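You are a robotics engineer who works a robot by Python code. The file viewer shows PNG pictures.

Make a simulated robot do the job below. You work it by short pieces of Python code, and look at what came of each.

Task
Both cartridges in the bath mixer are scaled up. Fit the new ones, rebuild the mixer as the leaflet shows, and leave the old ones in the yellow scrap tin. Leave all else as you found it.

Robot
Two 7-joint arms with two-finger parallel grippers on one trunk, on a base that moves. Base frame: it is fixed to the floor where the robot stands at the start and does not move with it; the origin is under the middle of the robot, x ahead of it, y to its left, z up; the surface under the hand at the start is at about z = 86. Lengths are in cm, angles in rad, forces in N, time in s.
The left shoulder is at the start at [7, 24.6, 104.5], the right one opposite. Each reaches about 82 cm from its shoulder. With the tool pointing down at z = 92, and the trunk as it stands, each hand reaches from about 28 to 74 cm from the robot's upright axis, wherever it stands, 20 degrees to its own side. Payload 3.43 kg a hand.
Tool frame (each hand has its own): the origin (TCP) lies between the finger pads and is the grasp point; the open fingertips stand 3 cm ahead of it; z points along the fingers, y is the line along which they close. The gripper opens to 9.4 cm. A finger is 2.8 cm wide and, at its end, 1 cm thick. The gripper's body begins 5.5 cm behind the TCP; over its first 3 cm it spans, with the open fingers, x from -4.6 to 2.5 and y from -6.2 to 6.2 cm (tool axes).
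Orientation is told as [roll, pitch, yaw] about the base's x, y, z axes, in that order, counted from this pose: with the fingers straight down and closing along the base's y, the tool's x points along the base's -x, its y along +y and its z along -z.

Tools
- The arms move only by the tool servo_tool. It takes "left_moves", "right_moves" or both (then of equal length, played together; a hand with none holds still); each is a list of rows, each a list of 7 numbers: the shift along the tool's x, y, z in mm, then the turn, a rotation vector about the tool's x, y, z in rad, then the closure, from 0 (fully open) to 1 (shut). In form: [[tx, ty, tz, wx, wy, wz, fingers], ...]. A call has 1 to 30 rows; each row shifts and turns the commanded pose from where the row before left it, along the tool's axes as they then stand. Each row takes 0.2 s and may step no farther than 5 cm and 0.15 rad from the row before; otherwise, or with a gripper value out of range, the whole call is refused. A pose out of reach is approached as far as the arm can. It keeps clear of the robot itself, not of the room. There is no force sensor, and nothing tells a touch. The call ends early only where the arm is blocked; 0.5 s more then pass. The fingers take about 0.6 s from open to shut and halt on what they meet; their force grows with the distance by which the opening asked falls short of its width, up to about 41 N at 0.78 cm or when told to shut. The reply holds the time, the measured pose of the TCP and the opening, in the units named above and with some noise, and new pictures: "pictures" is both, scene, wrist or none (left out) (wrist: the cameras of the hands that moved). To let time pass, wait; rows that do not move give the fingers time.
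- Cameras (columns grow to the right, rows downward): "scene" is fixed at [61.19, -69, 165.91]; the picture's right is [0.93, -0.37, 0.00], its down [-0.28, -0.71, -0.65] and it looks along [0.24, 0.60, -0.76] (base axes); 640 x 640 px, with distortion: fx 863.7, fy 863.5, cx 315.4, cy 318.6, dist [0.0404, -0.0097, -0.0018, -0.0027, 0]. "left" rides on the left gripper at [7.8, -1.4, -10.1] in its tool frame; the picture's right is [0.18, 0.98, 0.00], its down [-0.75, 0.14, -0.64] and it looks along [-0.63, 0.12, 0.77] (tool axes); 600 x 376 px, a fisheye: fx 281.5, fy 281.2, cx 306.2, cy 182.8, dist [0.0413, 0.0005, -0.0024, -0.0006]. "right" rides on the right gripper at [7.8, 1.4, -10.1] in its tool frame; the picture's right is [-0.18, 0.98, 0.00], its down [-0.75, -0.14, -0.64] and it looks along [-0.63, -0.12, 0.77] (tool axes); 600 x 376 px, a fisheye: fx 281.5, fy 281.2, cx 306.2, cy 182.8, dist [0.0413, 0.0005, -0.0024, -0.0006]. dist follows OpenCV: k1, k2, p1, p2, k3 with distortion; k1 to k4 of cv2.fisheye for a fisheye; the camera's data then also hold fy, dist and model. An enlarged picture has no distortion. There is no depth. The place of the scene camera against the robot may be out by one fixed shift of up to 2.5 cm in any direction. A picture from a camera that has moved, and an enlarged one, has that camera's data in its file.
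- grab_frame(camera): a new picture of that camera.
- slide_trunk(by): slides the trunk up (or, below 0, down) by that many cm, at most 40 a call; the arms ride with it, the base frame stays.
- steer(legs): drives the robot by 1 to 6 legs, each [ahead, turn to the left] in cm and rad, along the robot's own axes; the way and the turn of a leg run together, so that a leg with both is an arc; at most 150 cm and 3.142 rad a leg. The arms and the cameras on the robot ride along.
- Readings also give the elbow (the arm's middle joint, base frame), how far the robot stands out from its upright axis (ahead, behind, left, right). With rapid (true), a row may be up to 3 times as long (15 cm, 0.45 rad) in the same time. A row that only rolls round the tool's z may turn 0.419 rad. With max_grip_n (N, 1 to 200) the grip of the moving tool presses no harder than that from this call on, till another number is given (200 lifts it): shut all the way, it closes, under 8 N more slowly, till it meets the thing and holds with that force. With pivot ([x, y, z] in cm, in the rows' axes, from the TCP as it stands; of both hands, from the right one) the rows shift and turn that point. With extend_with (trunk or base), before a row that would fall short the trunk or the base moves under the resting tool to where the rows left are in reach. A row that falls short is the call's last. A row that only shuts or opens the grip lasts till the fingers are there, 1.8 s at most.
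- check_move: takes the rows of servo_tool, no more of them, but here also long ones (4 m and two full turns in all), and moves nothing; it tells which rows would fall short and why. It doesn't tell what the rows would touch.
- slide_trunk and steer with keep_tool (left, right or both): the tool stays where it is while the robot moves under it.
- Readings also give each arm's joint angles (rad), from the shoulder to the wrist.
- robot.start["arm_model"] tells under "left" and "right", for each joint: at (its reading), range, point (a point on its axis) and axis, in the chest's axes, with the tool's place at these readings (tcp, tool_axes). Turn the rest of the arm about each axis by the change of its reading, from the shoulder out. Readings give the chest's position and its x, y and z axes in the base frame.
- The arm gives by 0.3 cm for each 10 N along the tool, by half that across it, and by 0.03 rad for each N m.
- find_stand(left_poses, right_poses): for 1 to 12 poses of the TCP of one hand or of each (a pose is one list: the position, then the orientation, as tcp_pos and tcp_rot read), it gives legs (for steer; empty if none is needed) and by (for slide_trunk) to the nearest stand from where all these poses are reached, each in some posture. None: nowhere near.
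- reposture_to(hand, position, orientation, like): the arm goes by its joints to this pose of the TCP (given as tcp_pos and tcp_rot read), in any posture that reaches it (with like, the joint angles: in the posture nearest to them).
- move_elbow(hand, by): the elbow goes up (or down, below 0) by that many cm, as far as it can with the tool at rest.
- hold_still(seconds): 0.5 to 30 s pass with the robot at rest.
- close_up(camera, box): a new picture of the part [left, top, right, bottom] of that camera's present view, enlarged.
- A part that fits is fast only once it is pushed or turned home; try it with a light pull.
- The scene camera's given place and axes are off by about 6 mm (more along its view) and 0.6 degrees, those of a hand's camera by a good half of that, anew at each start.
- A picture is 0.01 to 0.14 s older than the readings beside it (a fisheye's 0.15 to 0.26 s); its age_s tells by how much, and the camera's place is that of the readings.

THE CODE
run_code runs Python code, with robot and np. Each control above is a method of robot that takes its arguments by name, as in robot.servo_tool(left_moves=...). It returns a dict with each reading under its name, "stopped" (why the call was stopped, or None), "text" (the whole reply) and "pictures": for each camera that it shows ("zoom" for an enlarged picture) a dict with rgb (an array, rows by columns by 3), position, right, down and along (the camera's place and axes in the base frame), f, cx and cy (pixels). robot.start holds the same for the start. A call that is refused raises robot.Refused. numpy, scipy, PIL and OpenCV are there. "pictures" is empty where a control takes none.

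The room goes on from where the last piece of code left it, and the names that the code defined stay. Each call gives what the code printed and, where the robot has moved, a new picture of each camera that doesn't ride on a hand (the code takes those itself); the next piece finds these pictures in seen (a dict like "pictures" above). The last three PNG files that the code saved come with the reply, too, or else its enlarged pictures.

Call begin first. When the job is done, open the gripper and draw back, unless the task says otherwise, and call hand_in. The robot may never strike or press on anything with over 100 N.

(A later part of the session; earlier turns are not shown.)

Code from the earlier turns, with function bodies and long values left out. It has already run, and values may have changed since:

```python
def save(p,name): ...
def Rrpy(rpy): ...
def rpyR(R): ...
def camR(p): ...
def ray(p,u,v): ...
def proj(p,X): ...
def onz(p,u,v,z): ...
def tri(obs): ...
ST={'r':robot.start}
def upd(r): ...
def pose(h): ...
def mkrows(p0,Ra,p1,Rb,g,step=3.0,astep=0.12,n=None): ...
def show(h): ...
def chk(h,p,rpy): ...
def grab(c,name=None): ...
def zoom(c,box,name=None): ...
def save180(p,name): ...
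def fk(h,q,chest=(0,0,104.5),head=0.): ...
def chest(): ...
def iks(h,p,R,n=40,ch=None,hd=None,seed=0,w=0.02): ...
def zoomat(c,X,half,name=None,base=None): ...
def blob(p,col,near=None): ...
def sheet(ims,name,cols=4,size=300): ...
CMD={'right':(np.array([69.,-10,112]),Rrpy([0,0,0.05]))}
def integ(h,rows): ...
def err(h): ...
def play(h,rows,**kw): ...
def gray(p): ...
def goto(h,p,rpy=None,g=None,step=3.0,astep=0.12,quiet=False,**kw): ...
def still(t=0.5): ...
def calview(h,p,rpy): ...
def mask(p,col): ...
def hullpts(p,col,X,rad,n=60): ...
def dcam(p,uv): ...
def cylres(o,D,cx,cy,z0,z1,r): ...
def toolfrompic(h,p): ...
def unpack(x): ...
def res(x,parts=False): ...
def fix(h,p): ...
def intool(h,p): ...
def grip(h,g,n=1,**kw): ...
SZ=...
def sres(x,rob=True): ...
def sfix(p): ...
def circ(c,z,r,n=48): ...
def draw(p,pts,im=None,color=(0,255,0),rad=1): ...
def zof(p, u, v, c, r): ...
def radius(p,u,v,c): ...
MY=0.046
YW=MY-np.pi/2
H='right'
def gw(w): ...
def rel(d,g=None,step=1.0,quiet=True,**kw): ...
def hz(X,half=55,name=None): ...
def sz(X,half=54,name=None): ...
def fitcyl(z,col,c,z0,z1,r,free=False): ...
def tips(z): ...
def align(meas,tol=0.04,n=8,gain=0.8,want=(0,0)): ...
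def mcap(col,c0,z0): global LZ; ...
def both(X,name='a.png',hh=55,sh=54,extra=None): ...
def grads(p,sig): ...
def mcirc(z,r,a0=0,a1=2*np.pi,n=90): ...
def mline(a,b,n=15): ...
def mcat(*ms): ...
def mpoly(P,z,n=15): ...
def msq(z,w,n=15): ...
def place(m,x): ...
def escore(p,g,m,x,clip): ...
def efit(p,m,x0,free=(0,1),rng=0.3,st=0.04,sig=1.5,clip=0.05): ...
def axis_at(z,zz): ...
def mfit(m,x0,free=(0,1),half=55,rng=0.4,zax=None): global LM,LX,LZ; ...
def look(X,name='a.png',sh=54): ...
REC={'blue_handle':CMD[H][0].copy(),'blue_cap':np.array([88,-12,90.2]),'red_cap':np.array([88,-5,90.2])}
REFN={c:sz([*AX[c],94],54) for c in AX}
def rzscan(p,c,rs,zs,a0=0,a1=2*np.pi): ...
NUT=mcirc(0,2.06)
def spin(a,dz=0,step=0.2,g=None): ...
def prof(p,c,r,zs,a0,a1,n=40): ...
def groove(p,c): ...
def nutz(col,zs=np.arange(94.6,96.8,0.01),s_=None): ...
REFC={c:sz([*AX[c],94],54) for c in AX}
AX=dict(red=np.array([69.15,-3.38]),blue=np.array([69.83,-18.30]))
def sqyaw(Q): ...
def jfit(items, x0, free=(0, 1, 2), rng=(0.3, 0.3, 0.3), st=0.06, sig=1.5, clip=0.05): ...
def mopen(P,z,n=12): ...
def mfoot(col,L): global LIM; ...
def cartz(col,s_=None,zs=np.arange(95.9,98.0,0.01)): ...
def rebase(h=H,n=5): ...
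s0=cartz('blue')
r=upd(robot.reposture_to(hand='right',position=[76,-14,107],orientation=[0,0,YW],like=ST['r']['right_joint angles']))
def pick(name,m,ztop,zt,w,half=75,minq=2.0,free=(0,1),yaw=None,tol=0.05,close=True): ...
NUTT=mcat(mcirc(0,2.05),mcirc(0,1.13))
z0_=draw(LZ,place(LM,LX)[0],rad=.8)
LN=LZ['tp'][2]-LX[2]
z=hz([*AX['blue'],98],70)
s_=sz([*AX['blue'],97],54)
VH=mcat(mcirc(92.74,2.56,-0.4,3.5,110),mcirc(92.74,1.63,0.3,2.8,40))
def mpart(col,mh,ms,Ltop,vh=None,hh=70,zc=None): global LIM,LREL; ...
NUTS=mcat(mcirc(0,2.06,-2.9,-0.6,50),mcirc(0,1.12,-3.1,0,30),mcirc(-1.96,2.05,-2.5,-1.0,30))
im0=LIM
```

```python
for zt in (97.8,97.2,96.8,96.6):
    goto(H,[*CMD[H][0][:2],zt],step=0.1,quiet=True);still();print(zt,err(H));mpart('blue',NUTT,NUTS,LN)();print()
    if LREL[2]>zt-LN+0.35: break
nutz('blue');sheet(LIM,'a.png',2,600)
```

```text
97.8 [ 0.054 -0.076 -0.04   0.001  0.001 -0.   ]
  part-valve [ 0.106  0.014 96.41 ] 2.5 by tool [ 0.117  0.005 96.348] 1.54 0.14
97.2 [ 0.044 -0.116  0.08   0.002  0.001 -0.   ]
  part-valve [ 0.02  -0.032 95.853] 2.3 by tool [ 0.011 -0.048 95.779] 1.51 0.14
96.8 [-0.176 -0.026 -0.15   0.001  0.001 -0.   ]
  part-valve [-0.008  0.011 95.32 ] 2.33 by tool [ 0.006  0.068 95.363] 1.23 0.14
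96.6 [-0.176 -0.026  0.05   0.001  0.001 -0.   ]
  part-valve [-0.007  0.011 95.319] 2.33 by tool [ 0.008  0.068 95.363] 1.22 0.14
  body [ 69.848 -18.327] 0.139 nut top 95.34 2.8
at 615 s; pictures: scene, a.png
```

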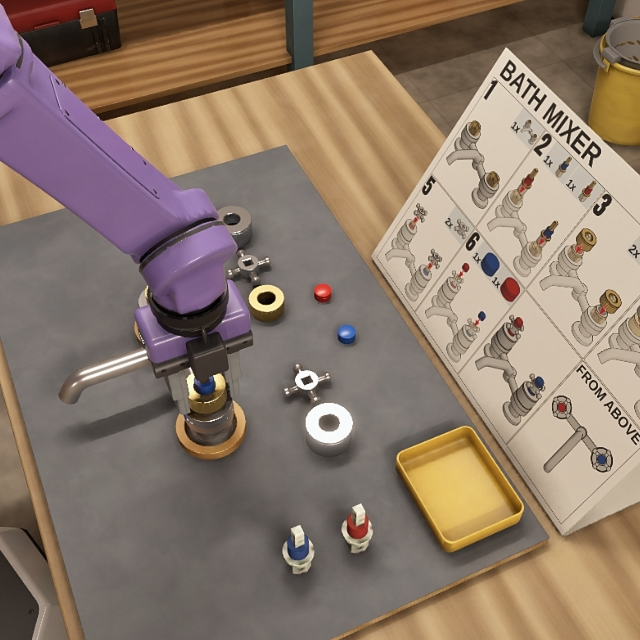

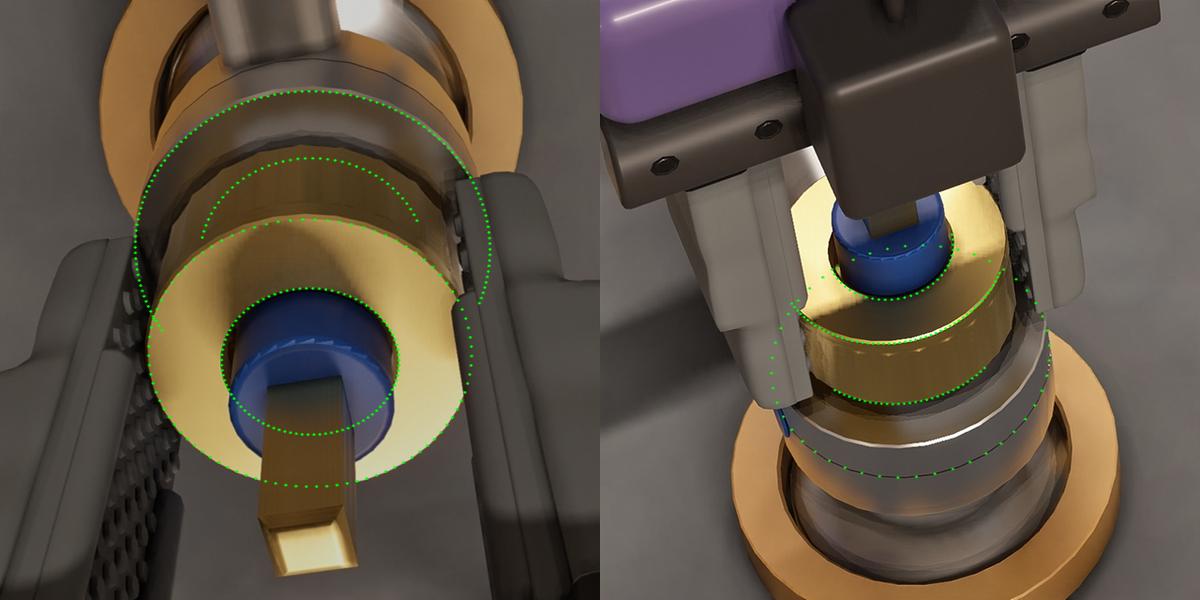

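```python
def stroke(col,a=np.pi,press=0.12,step=0.2):
    grip(H,gw(5.6));spin(a,step=0.4);grip(H,1.0)
    rel([0,0,-press]);spin(-a,dz=-0.075*a/np.pi,step=step);still();e=err(H);w=ST['r']['right_gripper_width']
    print(' err',e,'w',w,end='');zn,xb,s_=nutz(col);rel([0,0,press]);return zn,s_
grip(H,gw(5.6));rel([-0.03,0,0.15]);ims=[]
for k in range(3): zn,s_=stroke('blue');ims.append(s_['rgb'])
sheet(ims,'a.png',3,560)
```

```text
err [-0.086 -0.076  0.125  0.003 -0.001 -0.001] w 4.11  body [ 69.844 -18.325] 0.141 nut top 95.26 2.84
 err [-0.096 -0.026  0.15  -0.001 -0.     0.005] w 4.13  body [ 69.846 -18.325] 0.14 nut top 95.19 2.81
 err [-0.086 -0.086  0.325  0.    -0.006  0.004] w 4.12  body [ 69.847 -18.324] 0.139 nut top 95.11 2.83
at 643 s; pictures: scene, a.png
```

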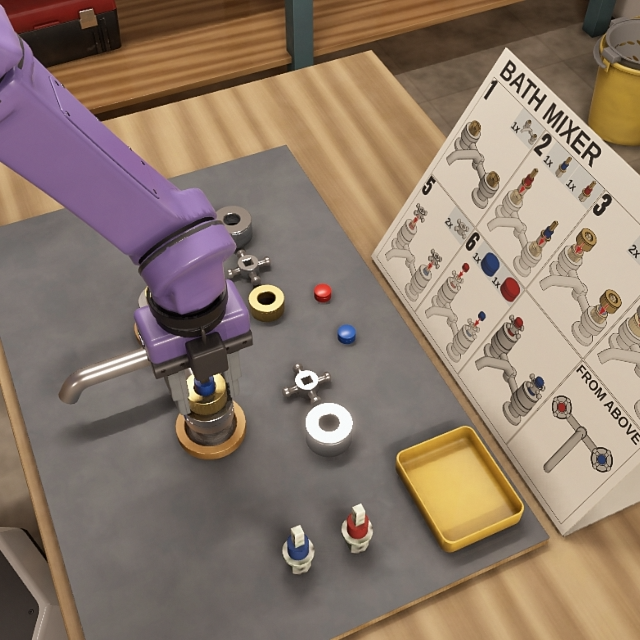

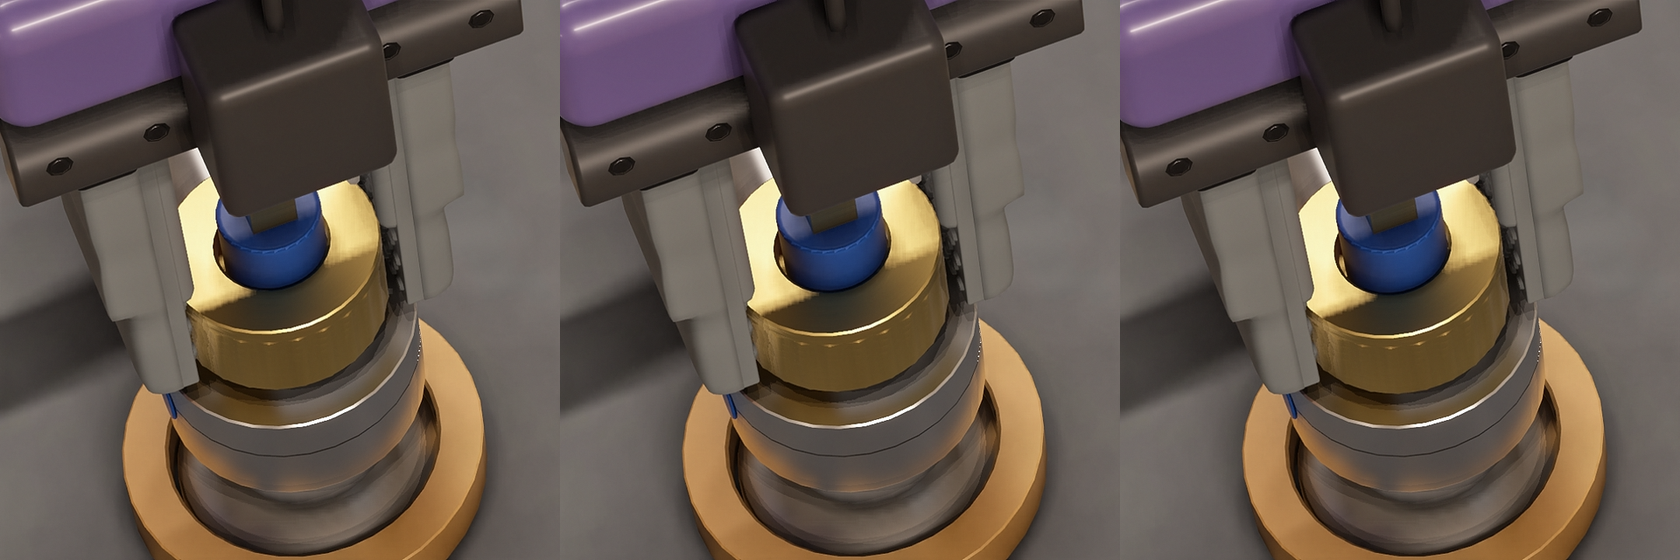

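```python
for k in range(2): zn,s_=stroke('blue',press=0.05)
grip(H,gw(5.6));spin(np.pi,step=0.4);grip(H,1.0);still();print('start',err(H))
TL=[]
spin(-1.6,dz=-0.04,step=0.2);tot=1.6;print(tot,err(H))
for k in range(20):
    spin(-0.1);tot+=0.1;e=err(H);print(round(tot,2),e[3:],ST['r']['right_gripper_width'])
    if e[5]>0.022: break
still();zn,xb,s_=nutz('blue');save(s_,'a.png');show(H)
```

```text
err [ 0.014  0.094  0.22   0.003 -0.002 -0.001] w 4.12  body [ 69.851 -18.323] 0.139 nut top 95.04 2.78
 err [-0.166 -0.166  0.215  0.004 -0.001 -0.   ] w 4.14  body [ 69.852 -18.322] 0.139 nut top 94.97 2.78
start [ 0.004 -0.066  0.235 -0.001 -0.     0.   ]
1.6 [ 0.014 -0.116  0.375  0.    -0.003 -0.001]
1.7 [-0.    -0.004  0.005] 4.15
1.8 [ 0.    -0.003  0.005] 4.15
1.9 [-0.002 -0.004  0.   ] 4.15
2.0 [-0.004 -0.001  0.005] 4.15
2.1 [-0.002  0.     0.004] 4.15
2.2 [-0.003 -0.001  0.001] 4.15
2.3 [-0.003 -0.002  0.001] 4.15
2.4 [-0.003 -0.     0.002] 4.15
2.5 [-0.002  0.001  0.003] 4.15
2.6 [-0.002  0.002  0.003] 4.15
2.7 [-0.003 -0.001  0.005] 4.15
2.8 [-0.002  0.001 -0.001] 4.15
2.9 [-0.001  0.003  0.004] 4.15
3.0 [0.001 0.002 0.006] 4.15
3.1 [-0.001  0.002  0.005] 4.15
3.2 [-0.001  0.     0.004] 4.15
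3.3 [-0.001  0.002  0.006] 4.15
3.4 [-0.001  0.003  0.003] 4.15
3.5 [-0.002  0.001  0.009] 4.15
3.6 [-0.001 -0.001  0.01 ] 4.15
  body [ 69.846 -18.316] 0.14 nut top 94.88 2.66
right [69.77, -18.43, 96.57] [0.001, -0.002, -1.976] w 4.15 q [2.581, 0.127, -0.257, 2.079, 0.208, -0.571, 2.136] elb [51.33, -18.66, 143.75]
at 683 s; pictures: scene, a.png
```

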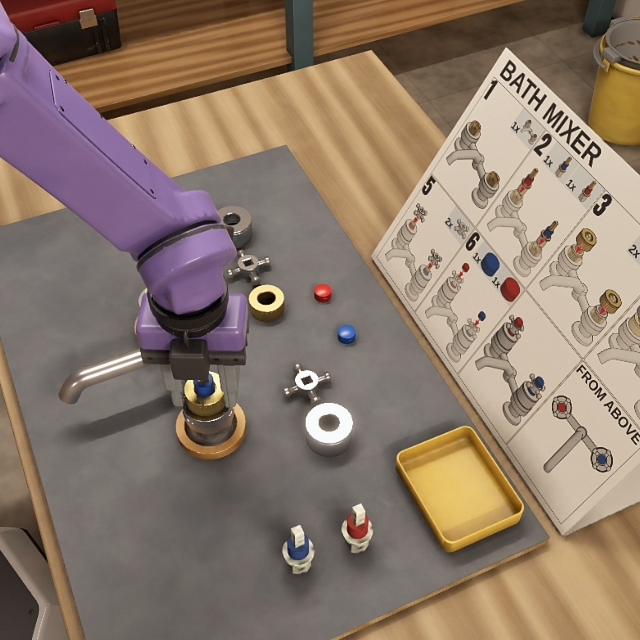

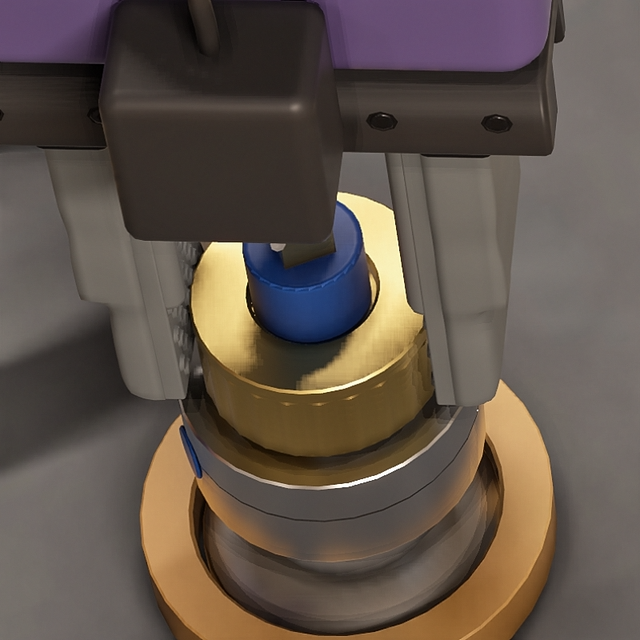

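```python
ims=[hz([*AX['blue'],94],60)['rgb']]
for k in range(6):
    spin(-0.08);tot+=0.08;e=err(H);print(round(tot,2),e,ST['r']['right_gripper_width'])
    if k%3==2 or e[5]>0.025: still();ims.append(hz([*AX['blue'],94],60)['rgb'])
    if e[5]>0.025: break
zn,xb,s_=nutz('blue');sheet(ims,'a.png',3,600);show(H)
```

```text
3.68 [-0.146 -0.186  0.235 -0.002  0.001  0.014] 4.15
3.76 [-0.146 -0.176  0.235 -0.     0.001  0.009] 4.15
3.84 [-0.146 -0.176  0.225 -0.001 -0.     0.013] 4.15
3.92 [-0.036 -0.086  0.385 -0.     0.003  0.014] 4.15
4.0 [-0.036 -0.076  0.385 -0.003  0.001  0.015] 4.15
4.08 [-0.036 -0.066  0.385 -0.002  0.004  0.02 ] 4.15
  body [ 69.848 -18.313] 0.138 nut top 94.87 1.89
right [69.87, -18.31, 96.72] [-0.001, -0.005, -2.451] w 4.15 q [2.552, 0.033, -0.297, 2.075, 0.426, -0.593, 2.449] elb [51.23, -15.87, 143.44]
at 688 s; pictures: scene, a.png
```

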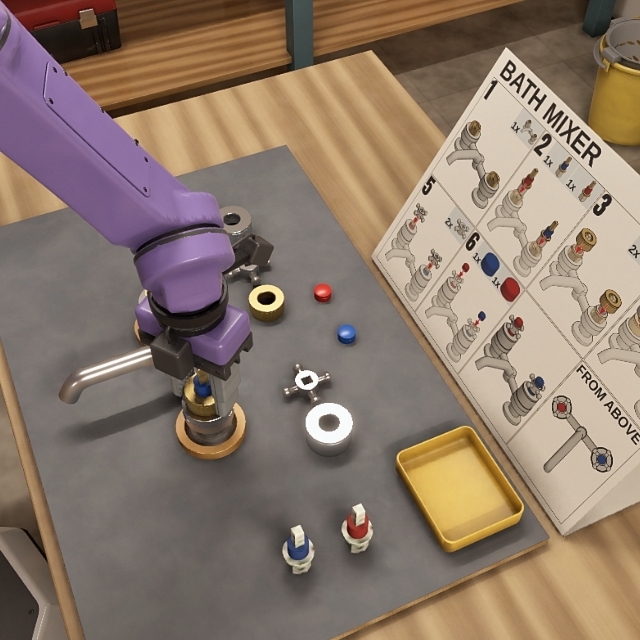

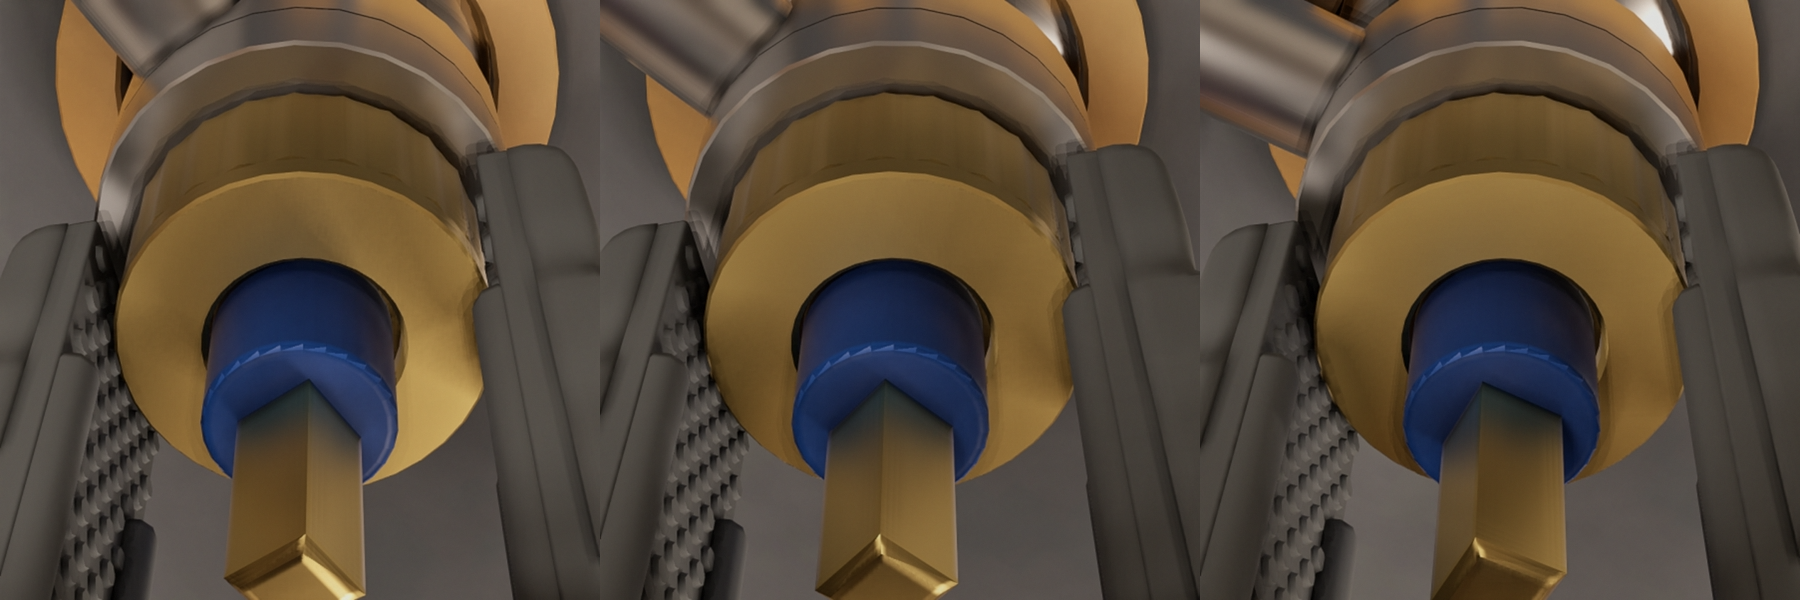

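```python
ims=[]
for k in range(6):
    spin(-0.05);tot+=0.05;e=err(H);print(round(tot,2),e,ST['r']['right_gripper_width'],ST['r']['right_joint angles'][6])
    if k%3==2 or e[5]>0.028: still();ims.append(hz([*AX['blue'],94],60)['rgb'])
    if e[5]>0.028: break
spin(0.02);grip(H,gw(5.6));still();print('free',err(H))
spin(YW-rpyR(CMD[H][1])[2],step=0.3);still();print(err(H))
zn,xb,s_=nutz('blue');sheet(ims+[s_['rgb']],'a.png',3,600);show(H)
```

```text
4.13 [-0.036 -0.076  0.385  0.     0.001  0.01 ] 4.15 2.506
4.18 [-0.046 -0.066  0.385 -0.002  0.002  0.017] 4.15 2.534
4.23 [-0.046 -0.066  0.385 -0.002  0.003  0.023] 4.15 2.567
4.28 [-0.006 -0.046  0.385 -0.003  0.004  0.019] 4.15 2.606
4.33 [-0.006  0.004  0.415 -0.002  0.006  0.018] 4.14 2.644
4.38 [ 0.034  0.014  0.415 -0.     0.003  0.018] 4.13 2.677
free [-0.056 -0.126  0.345 -0.003  0.004  0.001]
[ 0.044 -0.076  0.355 -0.     0.002 -0.002]
  body [ 69.847 -18.313] 0.14 nut top 94.87 2.74
right [69.95, -18.32, 96.69] [-0.002, 0.0, -1.527] w 5.61 q [2.599, 0.211, -0.218, 2.073, 0.014, -0.578, 1.848] elb [51.4, -21.06, 143.91]
at 696 s; pictures: scene, a.png
```

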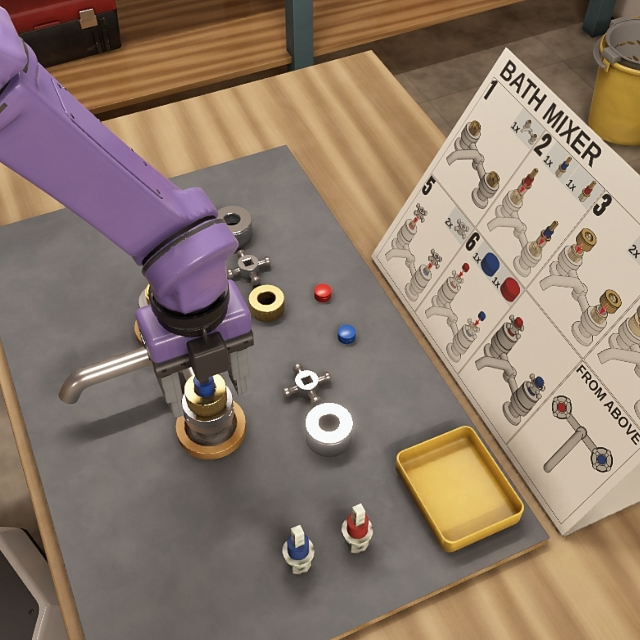

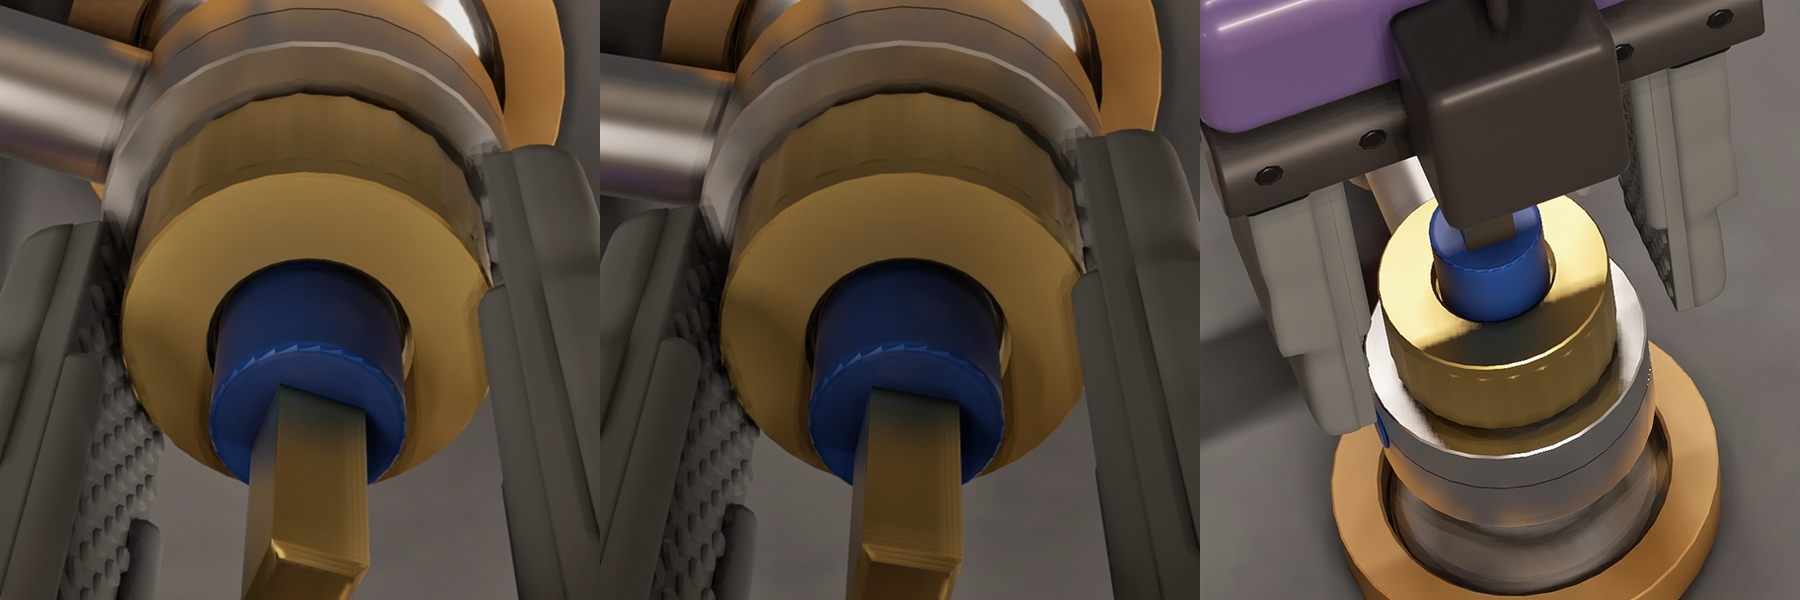

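```python
rel([0,0,7.5],step=1.0);still();print(err(H));goto(H,[76,-10,104]);e1=err(H);goto(H,[80,-6,104]);e2=err(H)
CMD[H]=(CMD[H][0]+np.array([0,0,(e1[2]+e2[2])/2]),CMD[H][1])
pick('red_nut',NUTT,89.1,90.5,5.6,free=(0,1,2));z0_=draw(LZ,place(LM,LX)[0],rad=.8)
LN=LZ['tp'][2]-LX[2];print('tcp above nut top',LN)
rel([0,0,2],step=0.5);goto(H,[*CMD[H][0][:2],104],quiet=True);goto(H,[*AX['red'],104],quiet=True);goto(H,[*AX['red'],103],quiet=True);still()
print(mpart('red',NUTT,NUTS,LN)());im0=LIM
assert np.abs(LREL[:2]).max()<0.35
goto(H,[*(CMD[H][0][:2]-0.7*LREL[:2]),98.6],step=0.4,quiet=True);still()
align(mpart('red',NUTT,NUTS,LN),tol=0.05,gain=0.5)
sheet([z0_]+LIM,'a.png',3,600)
```

```text
[-0.196 -0.046  0.105 -0.     0.002 -0.002]
right [75.83, -9.98, 104.3] [-0.004, -0.002, -1.527] w 5.61 q [2.595, 0.08, -0.072, 1.782, 0.208, -0.949, 2.059] elb [50.79, -17.15, 144.39]
   err [-0.17   0.02   0.3   -0.002  0.004 -0.002]
right [80.01, -5.85, 104.37] [-0.003, -0.002, -1.527] w 5.61 q [2.449, 0.052, -0.012, 1.534, 0.248, -1.075, 2.152] elb [53.31, -14.89, 141.62]
   err [ 0.01   0.15   0.37  -0.002  0.003 -0.002]
hover fit [80.973 -4.518 89.125  0.046] 2.95
  fit [81.052 -4.523 89.132  0.046] 3.21 tcp [81.175 -4.458 90.536]  off [-0.121 -0.065]
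  fit [81.087 -4.447 88.984  0.046] 3.24 tcp [81.094 -4.432 90.398]  off [-0.004 -0.017]
width 4.12
tcp above nut top 1.41377758009817
  part-valve [ -0.02    0.015 101.546] 2.52 by tool [ -0.005  -0.003 101.49 ] 1.86 0.14[ 0.02  -0.015]
  part-valve [-0.062  0.009 97.126] 2.28 by tool [-0.054 -0.005 97.066] 1.58 0.14  off [ 0.062 -0.009]
  part-valve [ 0.06  -0.027 97.112] 2.34 by tool [ 0.084  0.004 97.12 ] 1.56 0.14  off [-0.06   0.027]
  part-valve [-0.045 -0.116 97.21 ] 2.33 by tool [-0.025 -0.117 97.171] 1.59 0.14  off [0.045 0.116]
  part-valve [ 0.009  0.033 97.188] 2.33 by tool [ 0.024  0.039 97.158] 1.58 0.14  off [-0.009 -0.033]
at 721 s; pictures: scene, a.png
```

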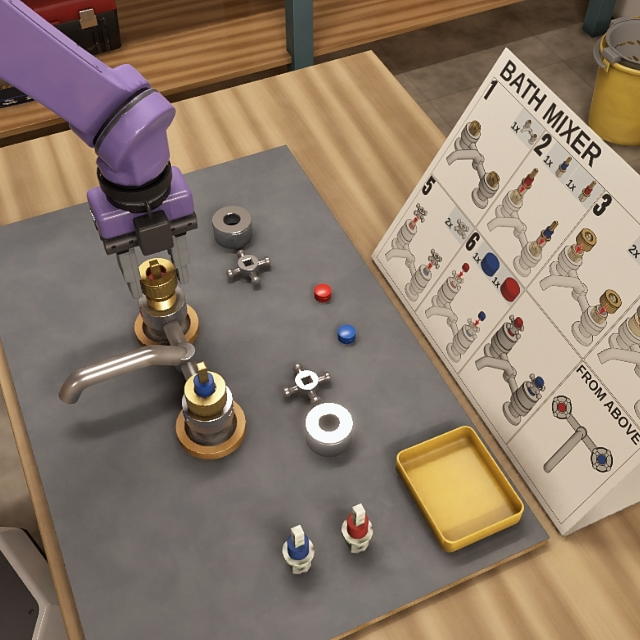

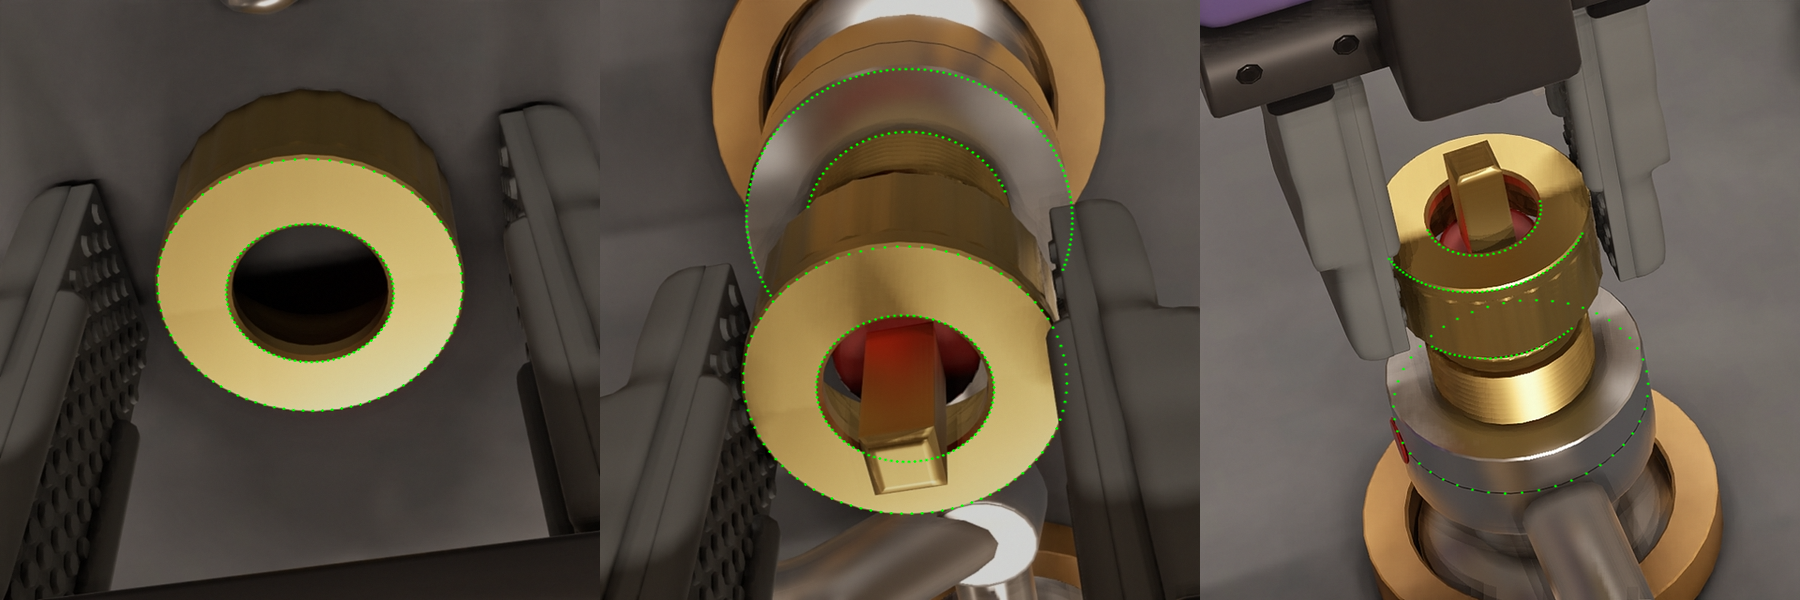

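```python
for zt in (97.8,97.2,96.8,96.55):
    goto(H,[*CMD[H][0][:2],zt],step=0.1,quiet=True);still();print(zt,err(H));mpart('red',NUTT,NUTS,LN)();print()
    if LREL[2]>zt-LN+0.35: break
zn,_,s_=nutz('red');ims=[s_['rgb']]
if zn<95.42:
    grip(H,gw(5.6));rel([0,0,0.2])
    for k in range(5):
        zn,s_=stroke('red',press=0.15 if k==0 else 0.05)
        if k in(0,4): ims.append(s_['rgb'])
sheet(ims,'a.png',3,560)
```

```text
97.8 [ 0.102 -0.037  0.02  -0.002  0.003 -0.003]
  part-valve [ 0.097 -0.047 96.414] 2.34 by tool [ 0.112 -0.08  96.33 ] 1.46 0.14
97.2 [-0.028 -0.037 -0.16  -0.002  0.003 -0.003]
  part-valve [-0.006  0.058 95.825] 2.18 by tool [-0.005  0.028 95.733] 1.32 0.14
96.8 [-0.018  0.073 -0.02  -0.002  0.001 -0.003]
  part-valve [-0.085 -0.177 95.65 ] 1.81 by tool [-0.099 -0.291 95.466] 1.14 0.14
96.55 [ 0.032 -0.017  0.12  -0.001  0.003 -0.003]
  part-valve [-0.098 -0.226 95.521] 1.7 by tool [-0.112 -0.372 95.283] 1.09 0.14
  body [69.18  -3.413] 0.139 nut top 95.34 2.47
 err [-0.048 -0.047  0.175  0.001  0.001 -0.003] w 4.14  body [69.176 -3.413] 0.137 nut top 95.24 2.68
 err [ 0.022 -0.107 -0.08   0.005  0.    -0.   ] w 4.12  body [69.178 -3.417] 0.138 nut top 95.19 2.66
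 err [-0.118  0.003  0.155  0.002 -0.001 -0.004] w 4.13  body [69.177 -3.417] 0.139 nut top 95.12 2.61
 err [-0.178  0.113  0.14   0.004 -0.002  0.002] w 4.15  body [69.178 -3.417] 0.137 nut top 95.04 2.57
 err [-0.158  0.023  0.285  0.004 -0.002 -0.001] w 4.14  body [69.18  -3.419] 0.139 nut top 94.97 2.52
at 775 s; pictures: scene, a.png
```

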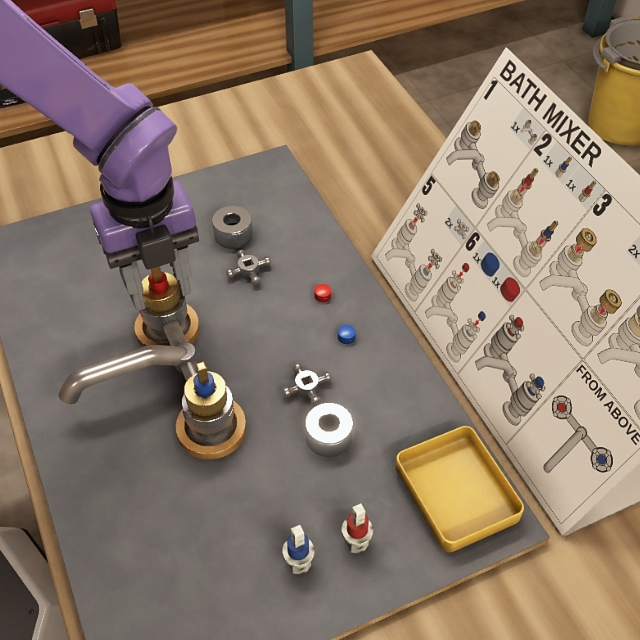

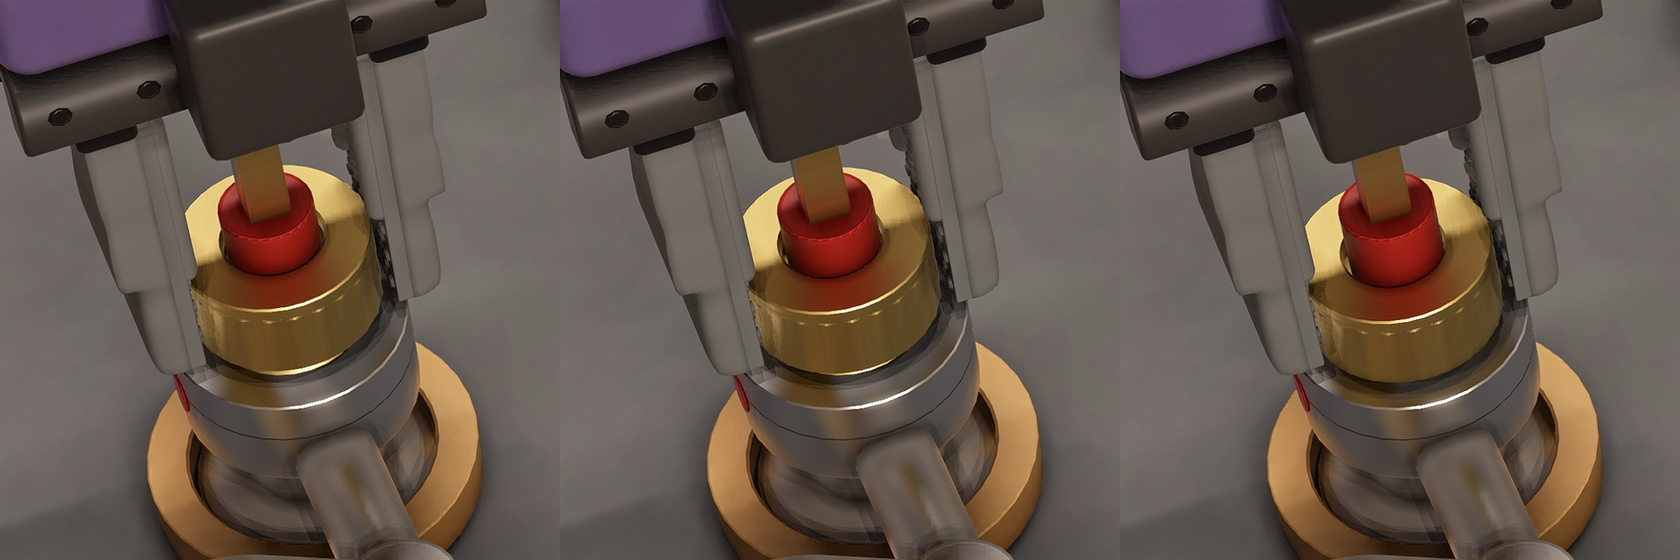

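```python
grip(H,gw(5.6));spin(4.2,step=0.4);grip(H,1.0);still();print('start',err(H),ST['r']['right_joint angles'])
spin(-3.0,dz=-0.06,step=0.2);tot=3.0;print(tot,err(H));n=0
for k in range(18):
    spin(-0.1);tot+=0.1;e=err(H);print(round(tot,2),e[3:],ST['r']['right_gripper_width'])
    n+=e[5]>0.015
    if e[5]>0.028 or n>=4: break
spin(0.02);grip(H,gw(5.6));still();print('free',err(H))
spin(YW-rpyR(CMD[H][1])[2],step=0.3);still()
zn,xb,s_=nutz('red');sheet([REFN['red']['rgb'],s_['rgb']],'a.png',2,600);show(H)
```

```text
start [-0.048  0.023  0.415  0.004  0.     0.003] [2.166, 0.745, 0.714, 1.95, -0.946, -1.225, -1.049]
3.0 [-0.058  0.013  0.255 -0.002  0.001 -0.002]
3.1 [ 0.001  0.005 -0.003] 4.16
3.2 [ 0.002  0.006 -0.002] 4.16
3.3 [ 0.002  0.002 -0.   ] 4.16
3.4 [0.004 0.004 0.001] 4.16
3.5 [0.004 0.002 0.006] 4.16
3.6 [0.005 0.002 0.007] 4.16
3.7 [0.006 0.004 0.006] 4.16
3.8 [ 0.     0.001 -0.002] 4.16
3.9 [0.003 0.    0.007] 4.16
4.0 [0.004 0.    0.009] 4.16
4.1 [0.006 0.001 0.011] 4.16
4.2 [ 0.002 -0.001  0.012] 4.16
4.3 [0.003 0.001 0.013] 4.16
4.4 [ 0.003 -0.     0.015] 4.16
4.5 [ 0.004 -0.001  0.005] 4.16
4.6 [ 0.002 -0.001  0.012] 4.16
4.7 [0.    0.    0.004] 4.11
4.8 [0.001 0.003 0.008] 4.04
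free [-0.038 -0.137  0.395  0.002  0.006 -0.001]
  body [69.193 -3.427] 0.137 nut top 94.87 2.46
right [69.16, -3.4, 96.88] [-0.003, -0.001, -1.528] w 5.62 q [2.508, -0.051, 0.084, 1.948, 0.148, -0.653, 2.159] elb [50.96, -12.35, 142.82]
at 802 s; pictures: scene, a.png
```

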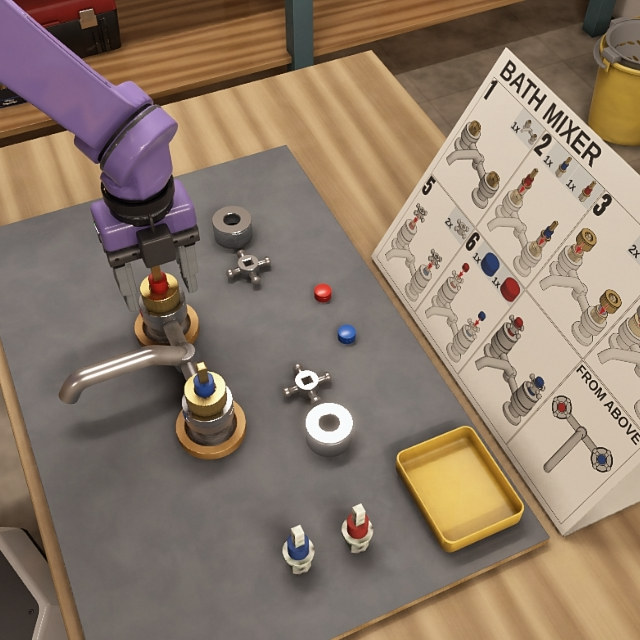

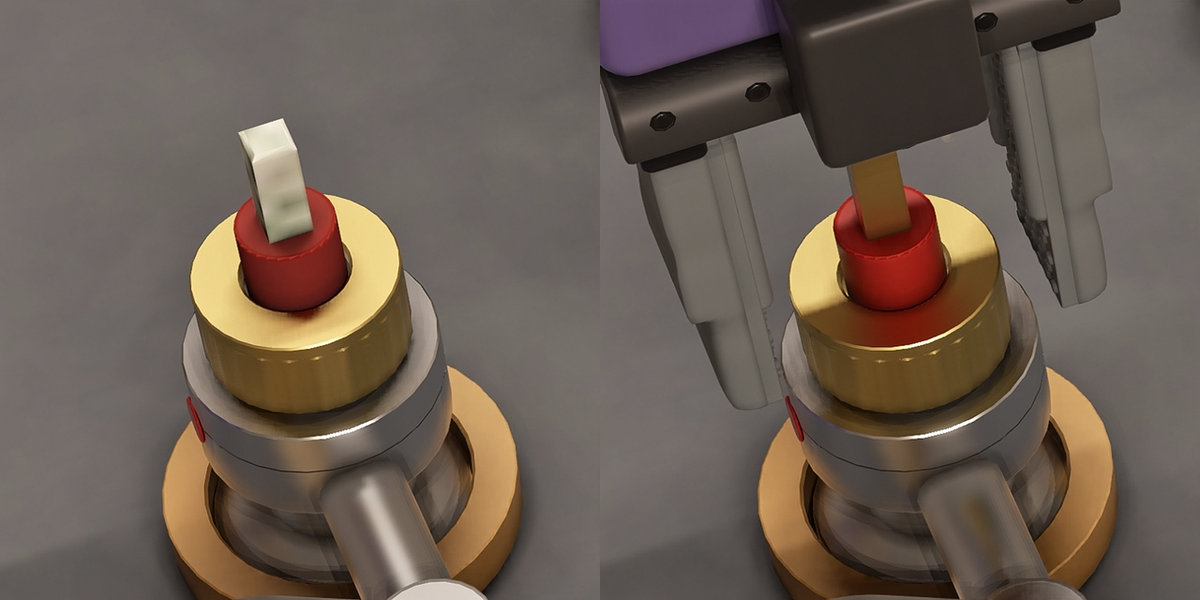

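```python
rel([0,0,-0.6],step=0.3);spin(0.4);still()
align(mfit(NUT,[*AX['red'],94.9,MY],half=75),tol=0.06,gain=0.5)
print(grip(H,1.0));still();print(err(H),pose(H)[0]);ims=[hz([*AX['red'],94],60)['rgb']]
for k in range(8):
    spin(-0.05);e=err(H);print(k,e[3:],ST['r']['right_gripper_width'])
    if k%4==3: still();ims.append(hz([*AX['red'],94],60)['rgb'])
    if e[5]>0.03: break
spin(0.015);grip(H,gw(5.6));still()
spin(YW-rpyR(CMD[H][1])[2],step=0.3);still()
zn,xb,s_=nutz('red');sheet(ims,'a.png',3,600)
```

```text
fit [69.229 -3.291 94.9    0.046] 2.19 tcp [69.194 -3.444 96.072]  off [0.034 0.154]
  fit [69.171 -3.274 94.9    0.046] 2.31 tcp [69.162 -3.272 96.136]  off [0.01 0.  ]
4.03
[-0.015 -0.064  0.425 -0.004 -0.001 -0.002] [69.19 -3.31 96.14]
0 [-0.003 -0.     0.024] 4.03
1 [-0.004  0.001  0.022] 4.03
2 [-0.002  0.003  0.019] 4.03
3 [-0.002  0.001  0.024] 4.03
4 [-0.003  0.001  0.023] 4.03
5 [-0.001  0.002  0.024] 4.03
6 [-0.     0.002  0.025] 4.03
7 [-0.002 -0.     0.027] 4.03
  body [69.195 -3.426] 0.138 nut top 94.87 2.5
at 814 s; pictures: scene, a.png
```

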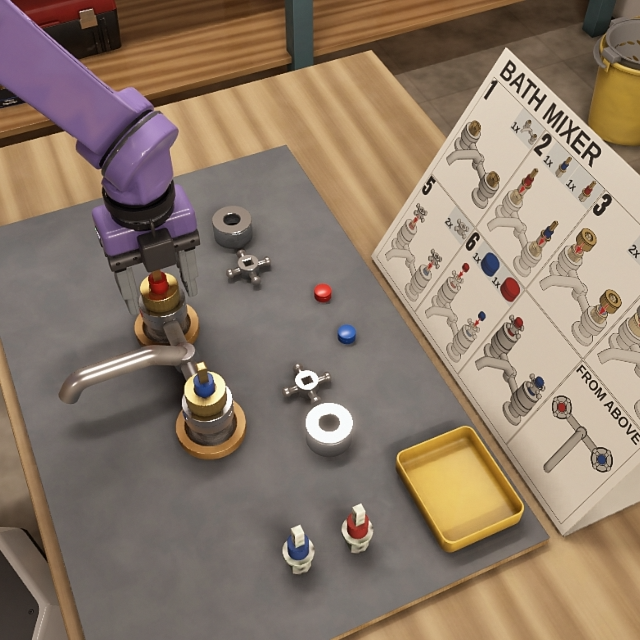

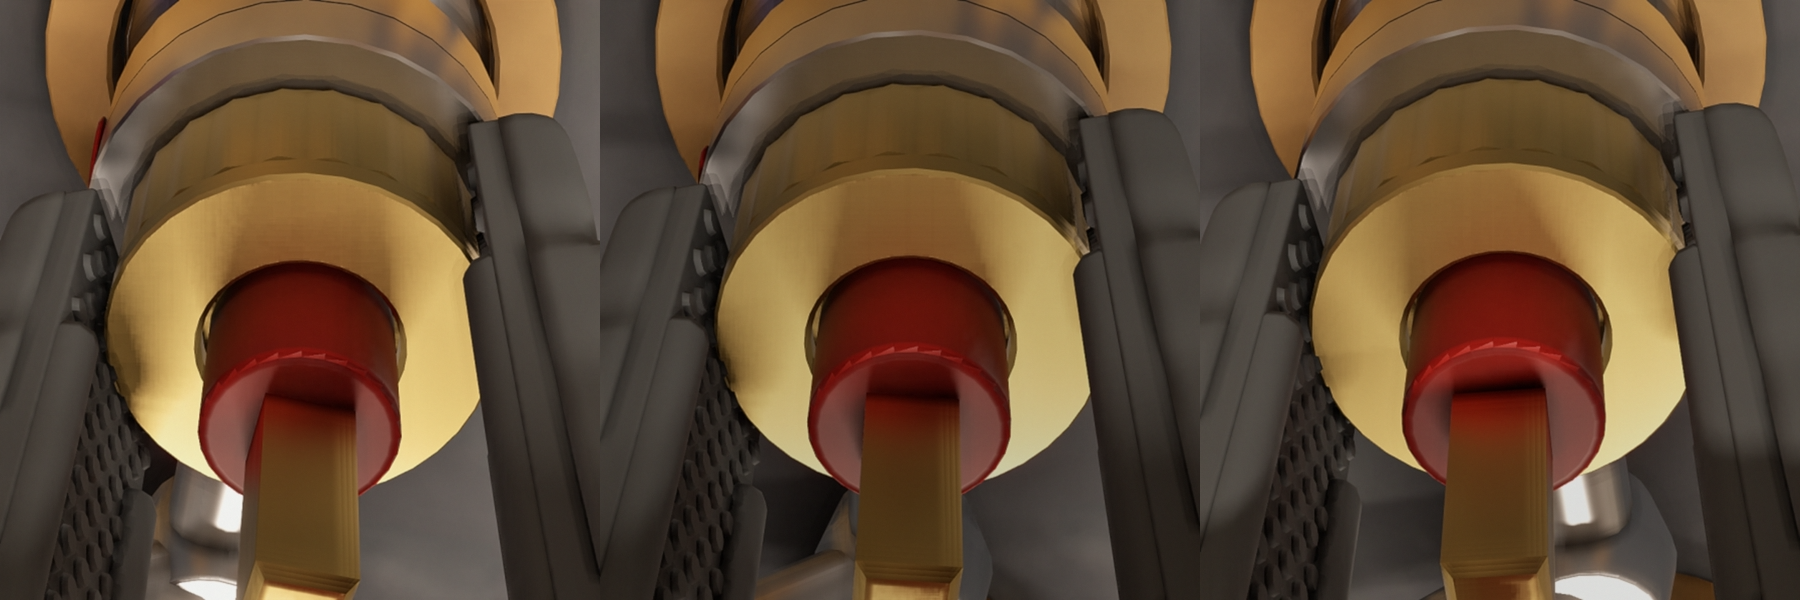

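```python
SHRT=mcat(mcirc(0,2.40),mcirc(0,1.12))
SHRS=mcat(mcirc(0,2.40,-2.9,-0.6,50),mcirc(0,1.12,-3.1,0,30),mcirc(-2.72,2.43,-2.5,-1.0,30))
def shroudz(col,s_=None,zs=np.arange(95.1,96.8,0.01)):
    s_=sz([*AX[col],94],54) if s_ is None else s_
    xb,qb=groove(s_,AX[col]);g=grads(s_,1.0)
    m=mcat(mcirc(0,2.40,-3.3,-2.3,25),mcirc(0,2.40,-1.4,-0.2,25),mcirc(-0.3,2.43,-2.7,-2.2,15),mcirc(-0.3,2.43,-1.4,-0.7,15))
    sc=[escore(s_,g,m,[*xb[:2],z_,0],0.05) for z_ in zs]
    print('  body',xb[:2],round(qb,3),'shroud top',round(float(zs[int(np.argmax(sc))]),2),round(max(sc),2));return s_
for c in AX: shroudz(c,sfix(SZ[c]))
rel([0,0,8],step=1.0);goto(H,[76,0,104]);e1=err(H);goto(H,[80,6,104]);e2=err(H)
CMD[H]=(CMD[H][0]+np.array([0,0,(e1[2]+e2[2])/2]),CMD[H][1])
pick('red_shroud',SHRT,89.85,90.8,6.6,free=(0,1,2));z0_=draw(LZ,place(LM,LX)[0],rad=.8)
LS=LZ['tp'][2]-LX[2];print('tcp above shroud top',LS)
rel([0,0,2],step=0.5);goto(H,[*CMD[H][0][:2],104.5],quiet=True);goto(H,[*AX['red'],104.5],quiet=True);goto(H,[*AX['red'],103.3],quiet=True);still()
print(mpart('red',SHRT,SHRS,LS,hh=80)())
sheet([z0_]+LIM,'a.png',3,600)
```

```text
body [69.103 -3.407] 0.134 shroud top 95.58 2.23
  body [ 69.776 -18.315] 0.138 shroud top 95.47 2.5
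right [75.94, -0.05, 104.06] [-0.008, -0.005, -1.527] w 5.53 q [2.496, -0.044, 0.093, 1.62, 0.248, -1.03, 2.272] elb [51.65, -12.4, 142.14]
   err [-0.06  -0.05   0.06  -0.005  0.008 -0.002]
right [79.93, 6.06, 104.44] [-0.005, -0.003, -1.524] w 5.53 q [2.306, -0.106, 0.136, 1.271, 0.298, -1.218, 2.403] elb [54.16, -9.57, 138.38]
   err [-0.07   0.06   0.44  -0.003  0.005  0.001]
hover fit [81.289  9.086 90.361  0.046] 2.09
  fit [81.08   8.744 90.042  0.046] 2.94 tcp [81.108  9.003 90.893]  off [-0.026 -0.264]
  fit [81.233  8.817 89.91   0.046] 2.91 tcp [81.172  8.835 90.616]  off [ 0.06  -0.023]
  fit [81.254  8.798 90.061  0.046] 2.92 tcp [81.292  8.818 90.835]  off [-0.039 -0.025]
width 4.89
tcp above shroud top 0.7744973926344159
  part-valve [  0.021  -0.214 102.588] 1.93 by tool [  0.004  -0.127 102.655] 1.48 0.14[-0.021  0.214]
at 835 s; pictures: scene, a.png
```

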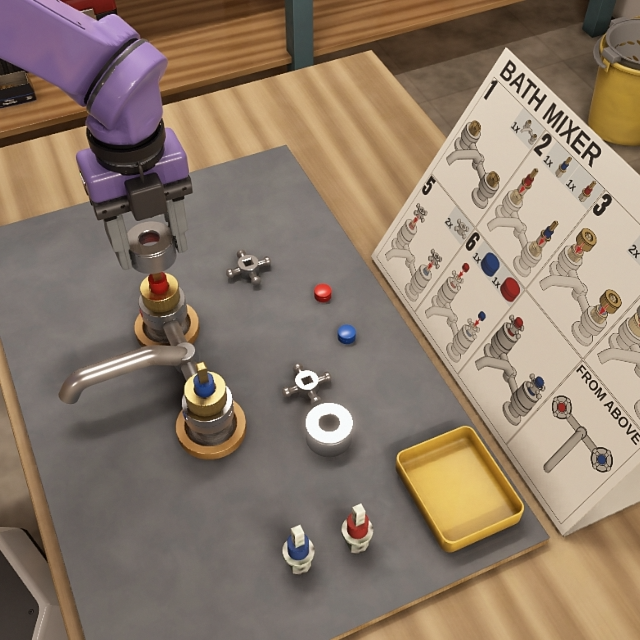

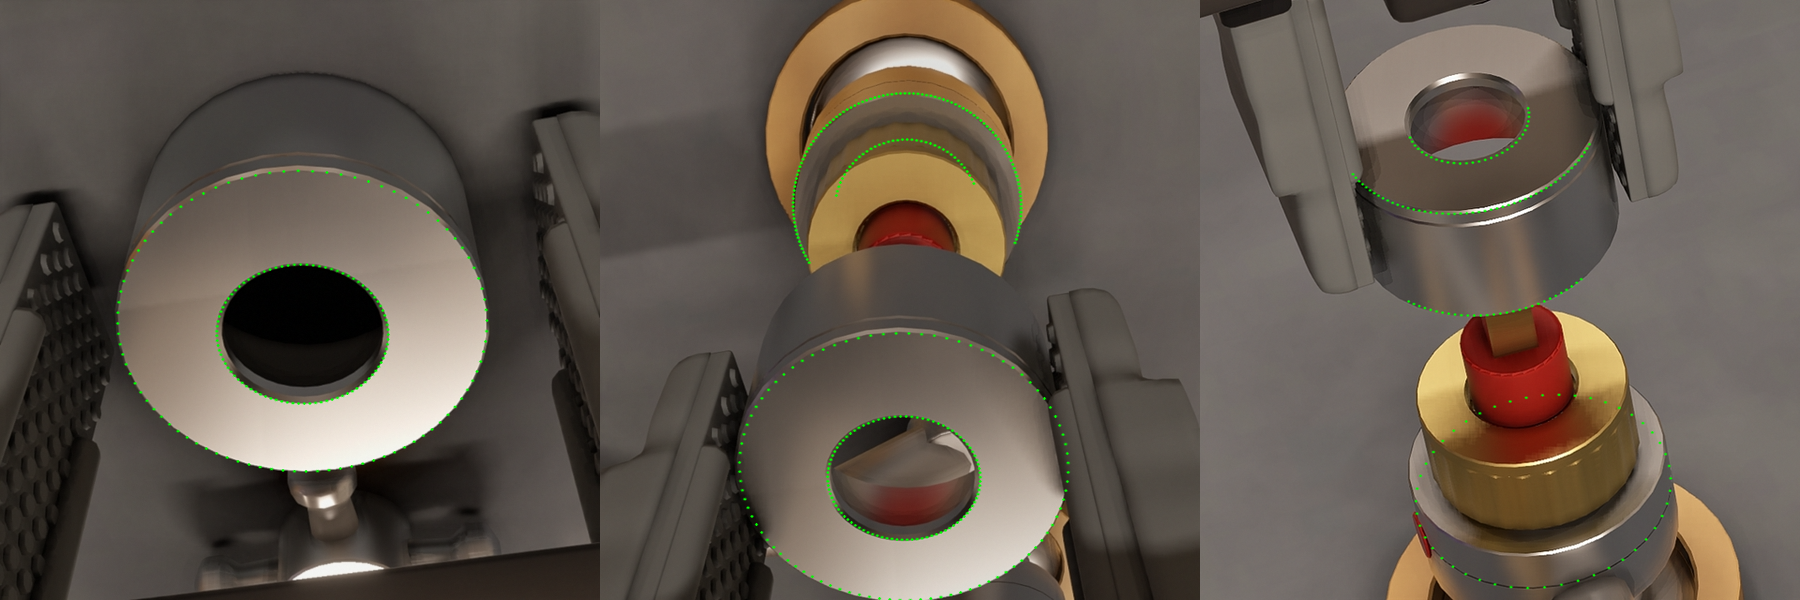

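```python
VH2=mcat(mcirc(92.74,2.56,-0.2,3.3,110),mcirc(92.92,2.06,0.5,2.6,40))
LS=0.82
goto(H,[*(CMD[H][0][:2]-0.7*LREL[:2]),98.9],step=0.4,quiet=True);still()
align(mpart('red',SHRT,SHRS,LS,vh=VH2,hh=80),tol=0.05,gain=0.5)
sheet(LIM,'a.png',2,700)
```

```text
part-valve [-0.045  0.051 98.086] 2.17 by tool [-0.042  0.107 98.061] 1.55 0.14  off [ 0.045 -0.051]
  part-valve [-0.049  0.048 98.092] 2.16 by tool [-0.045  0.106 98.071] 1.55 0.14  off [ 0.049 -0.048]
at 839 s; pictures: scene, a.png
```

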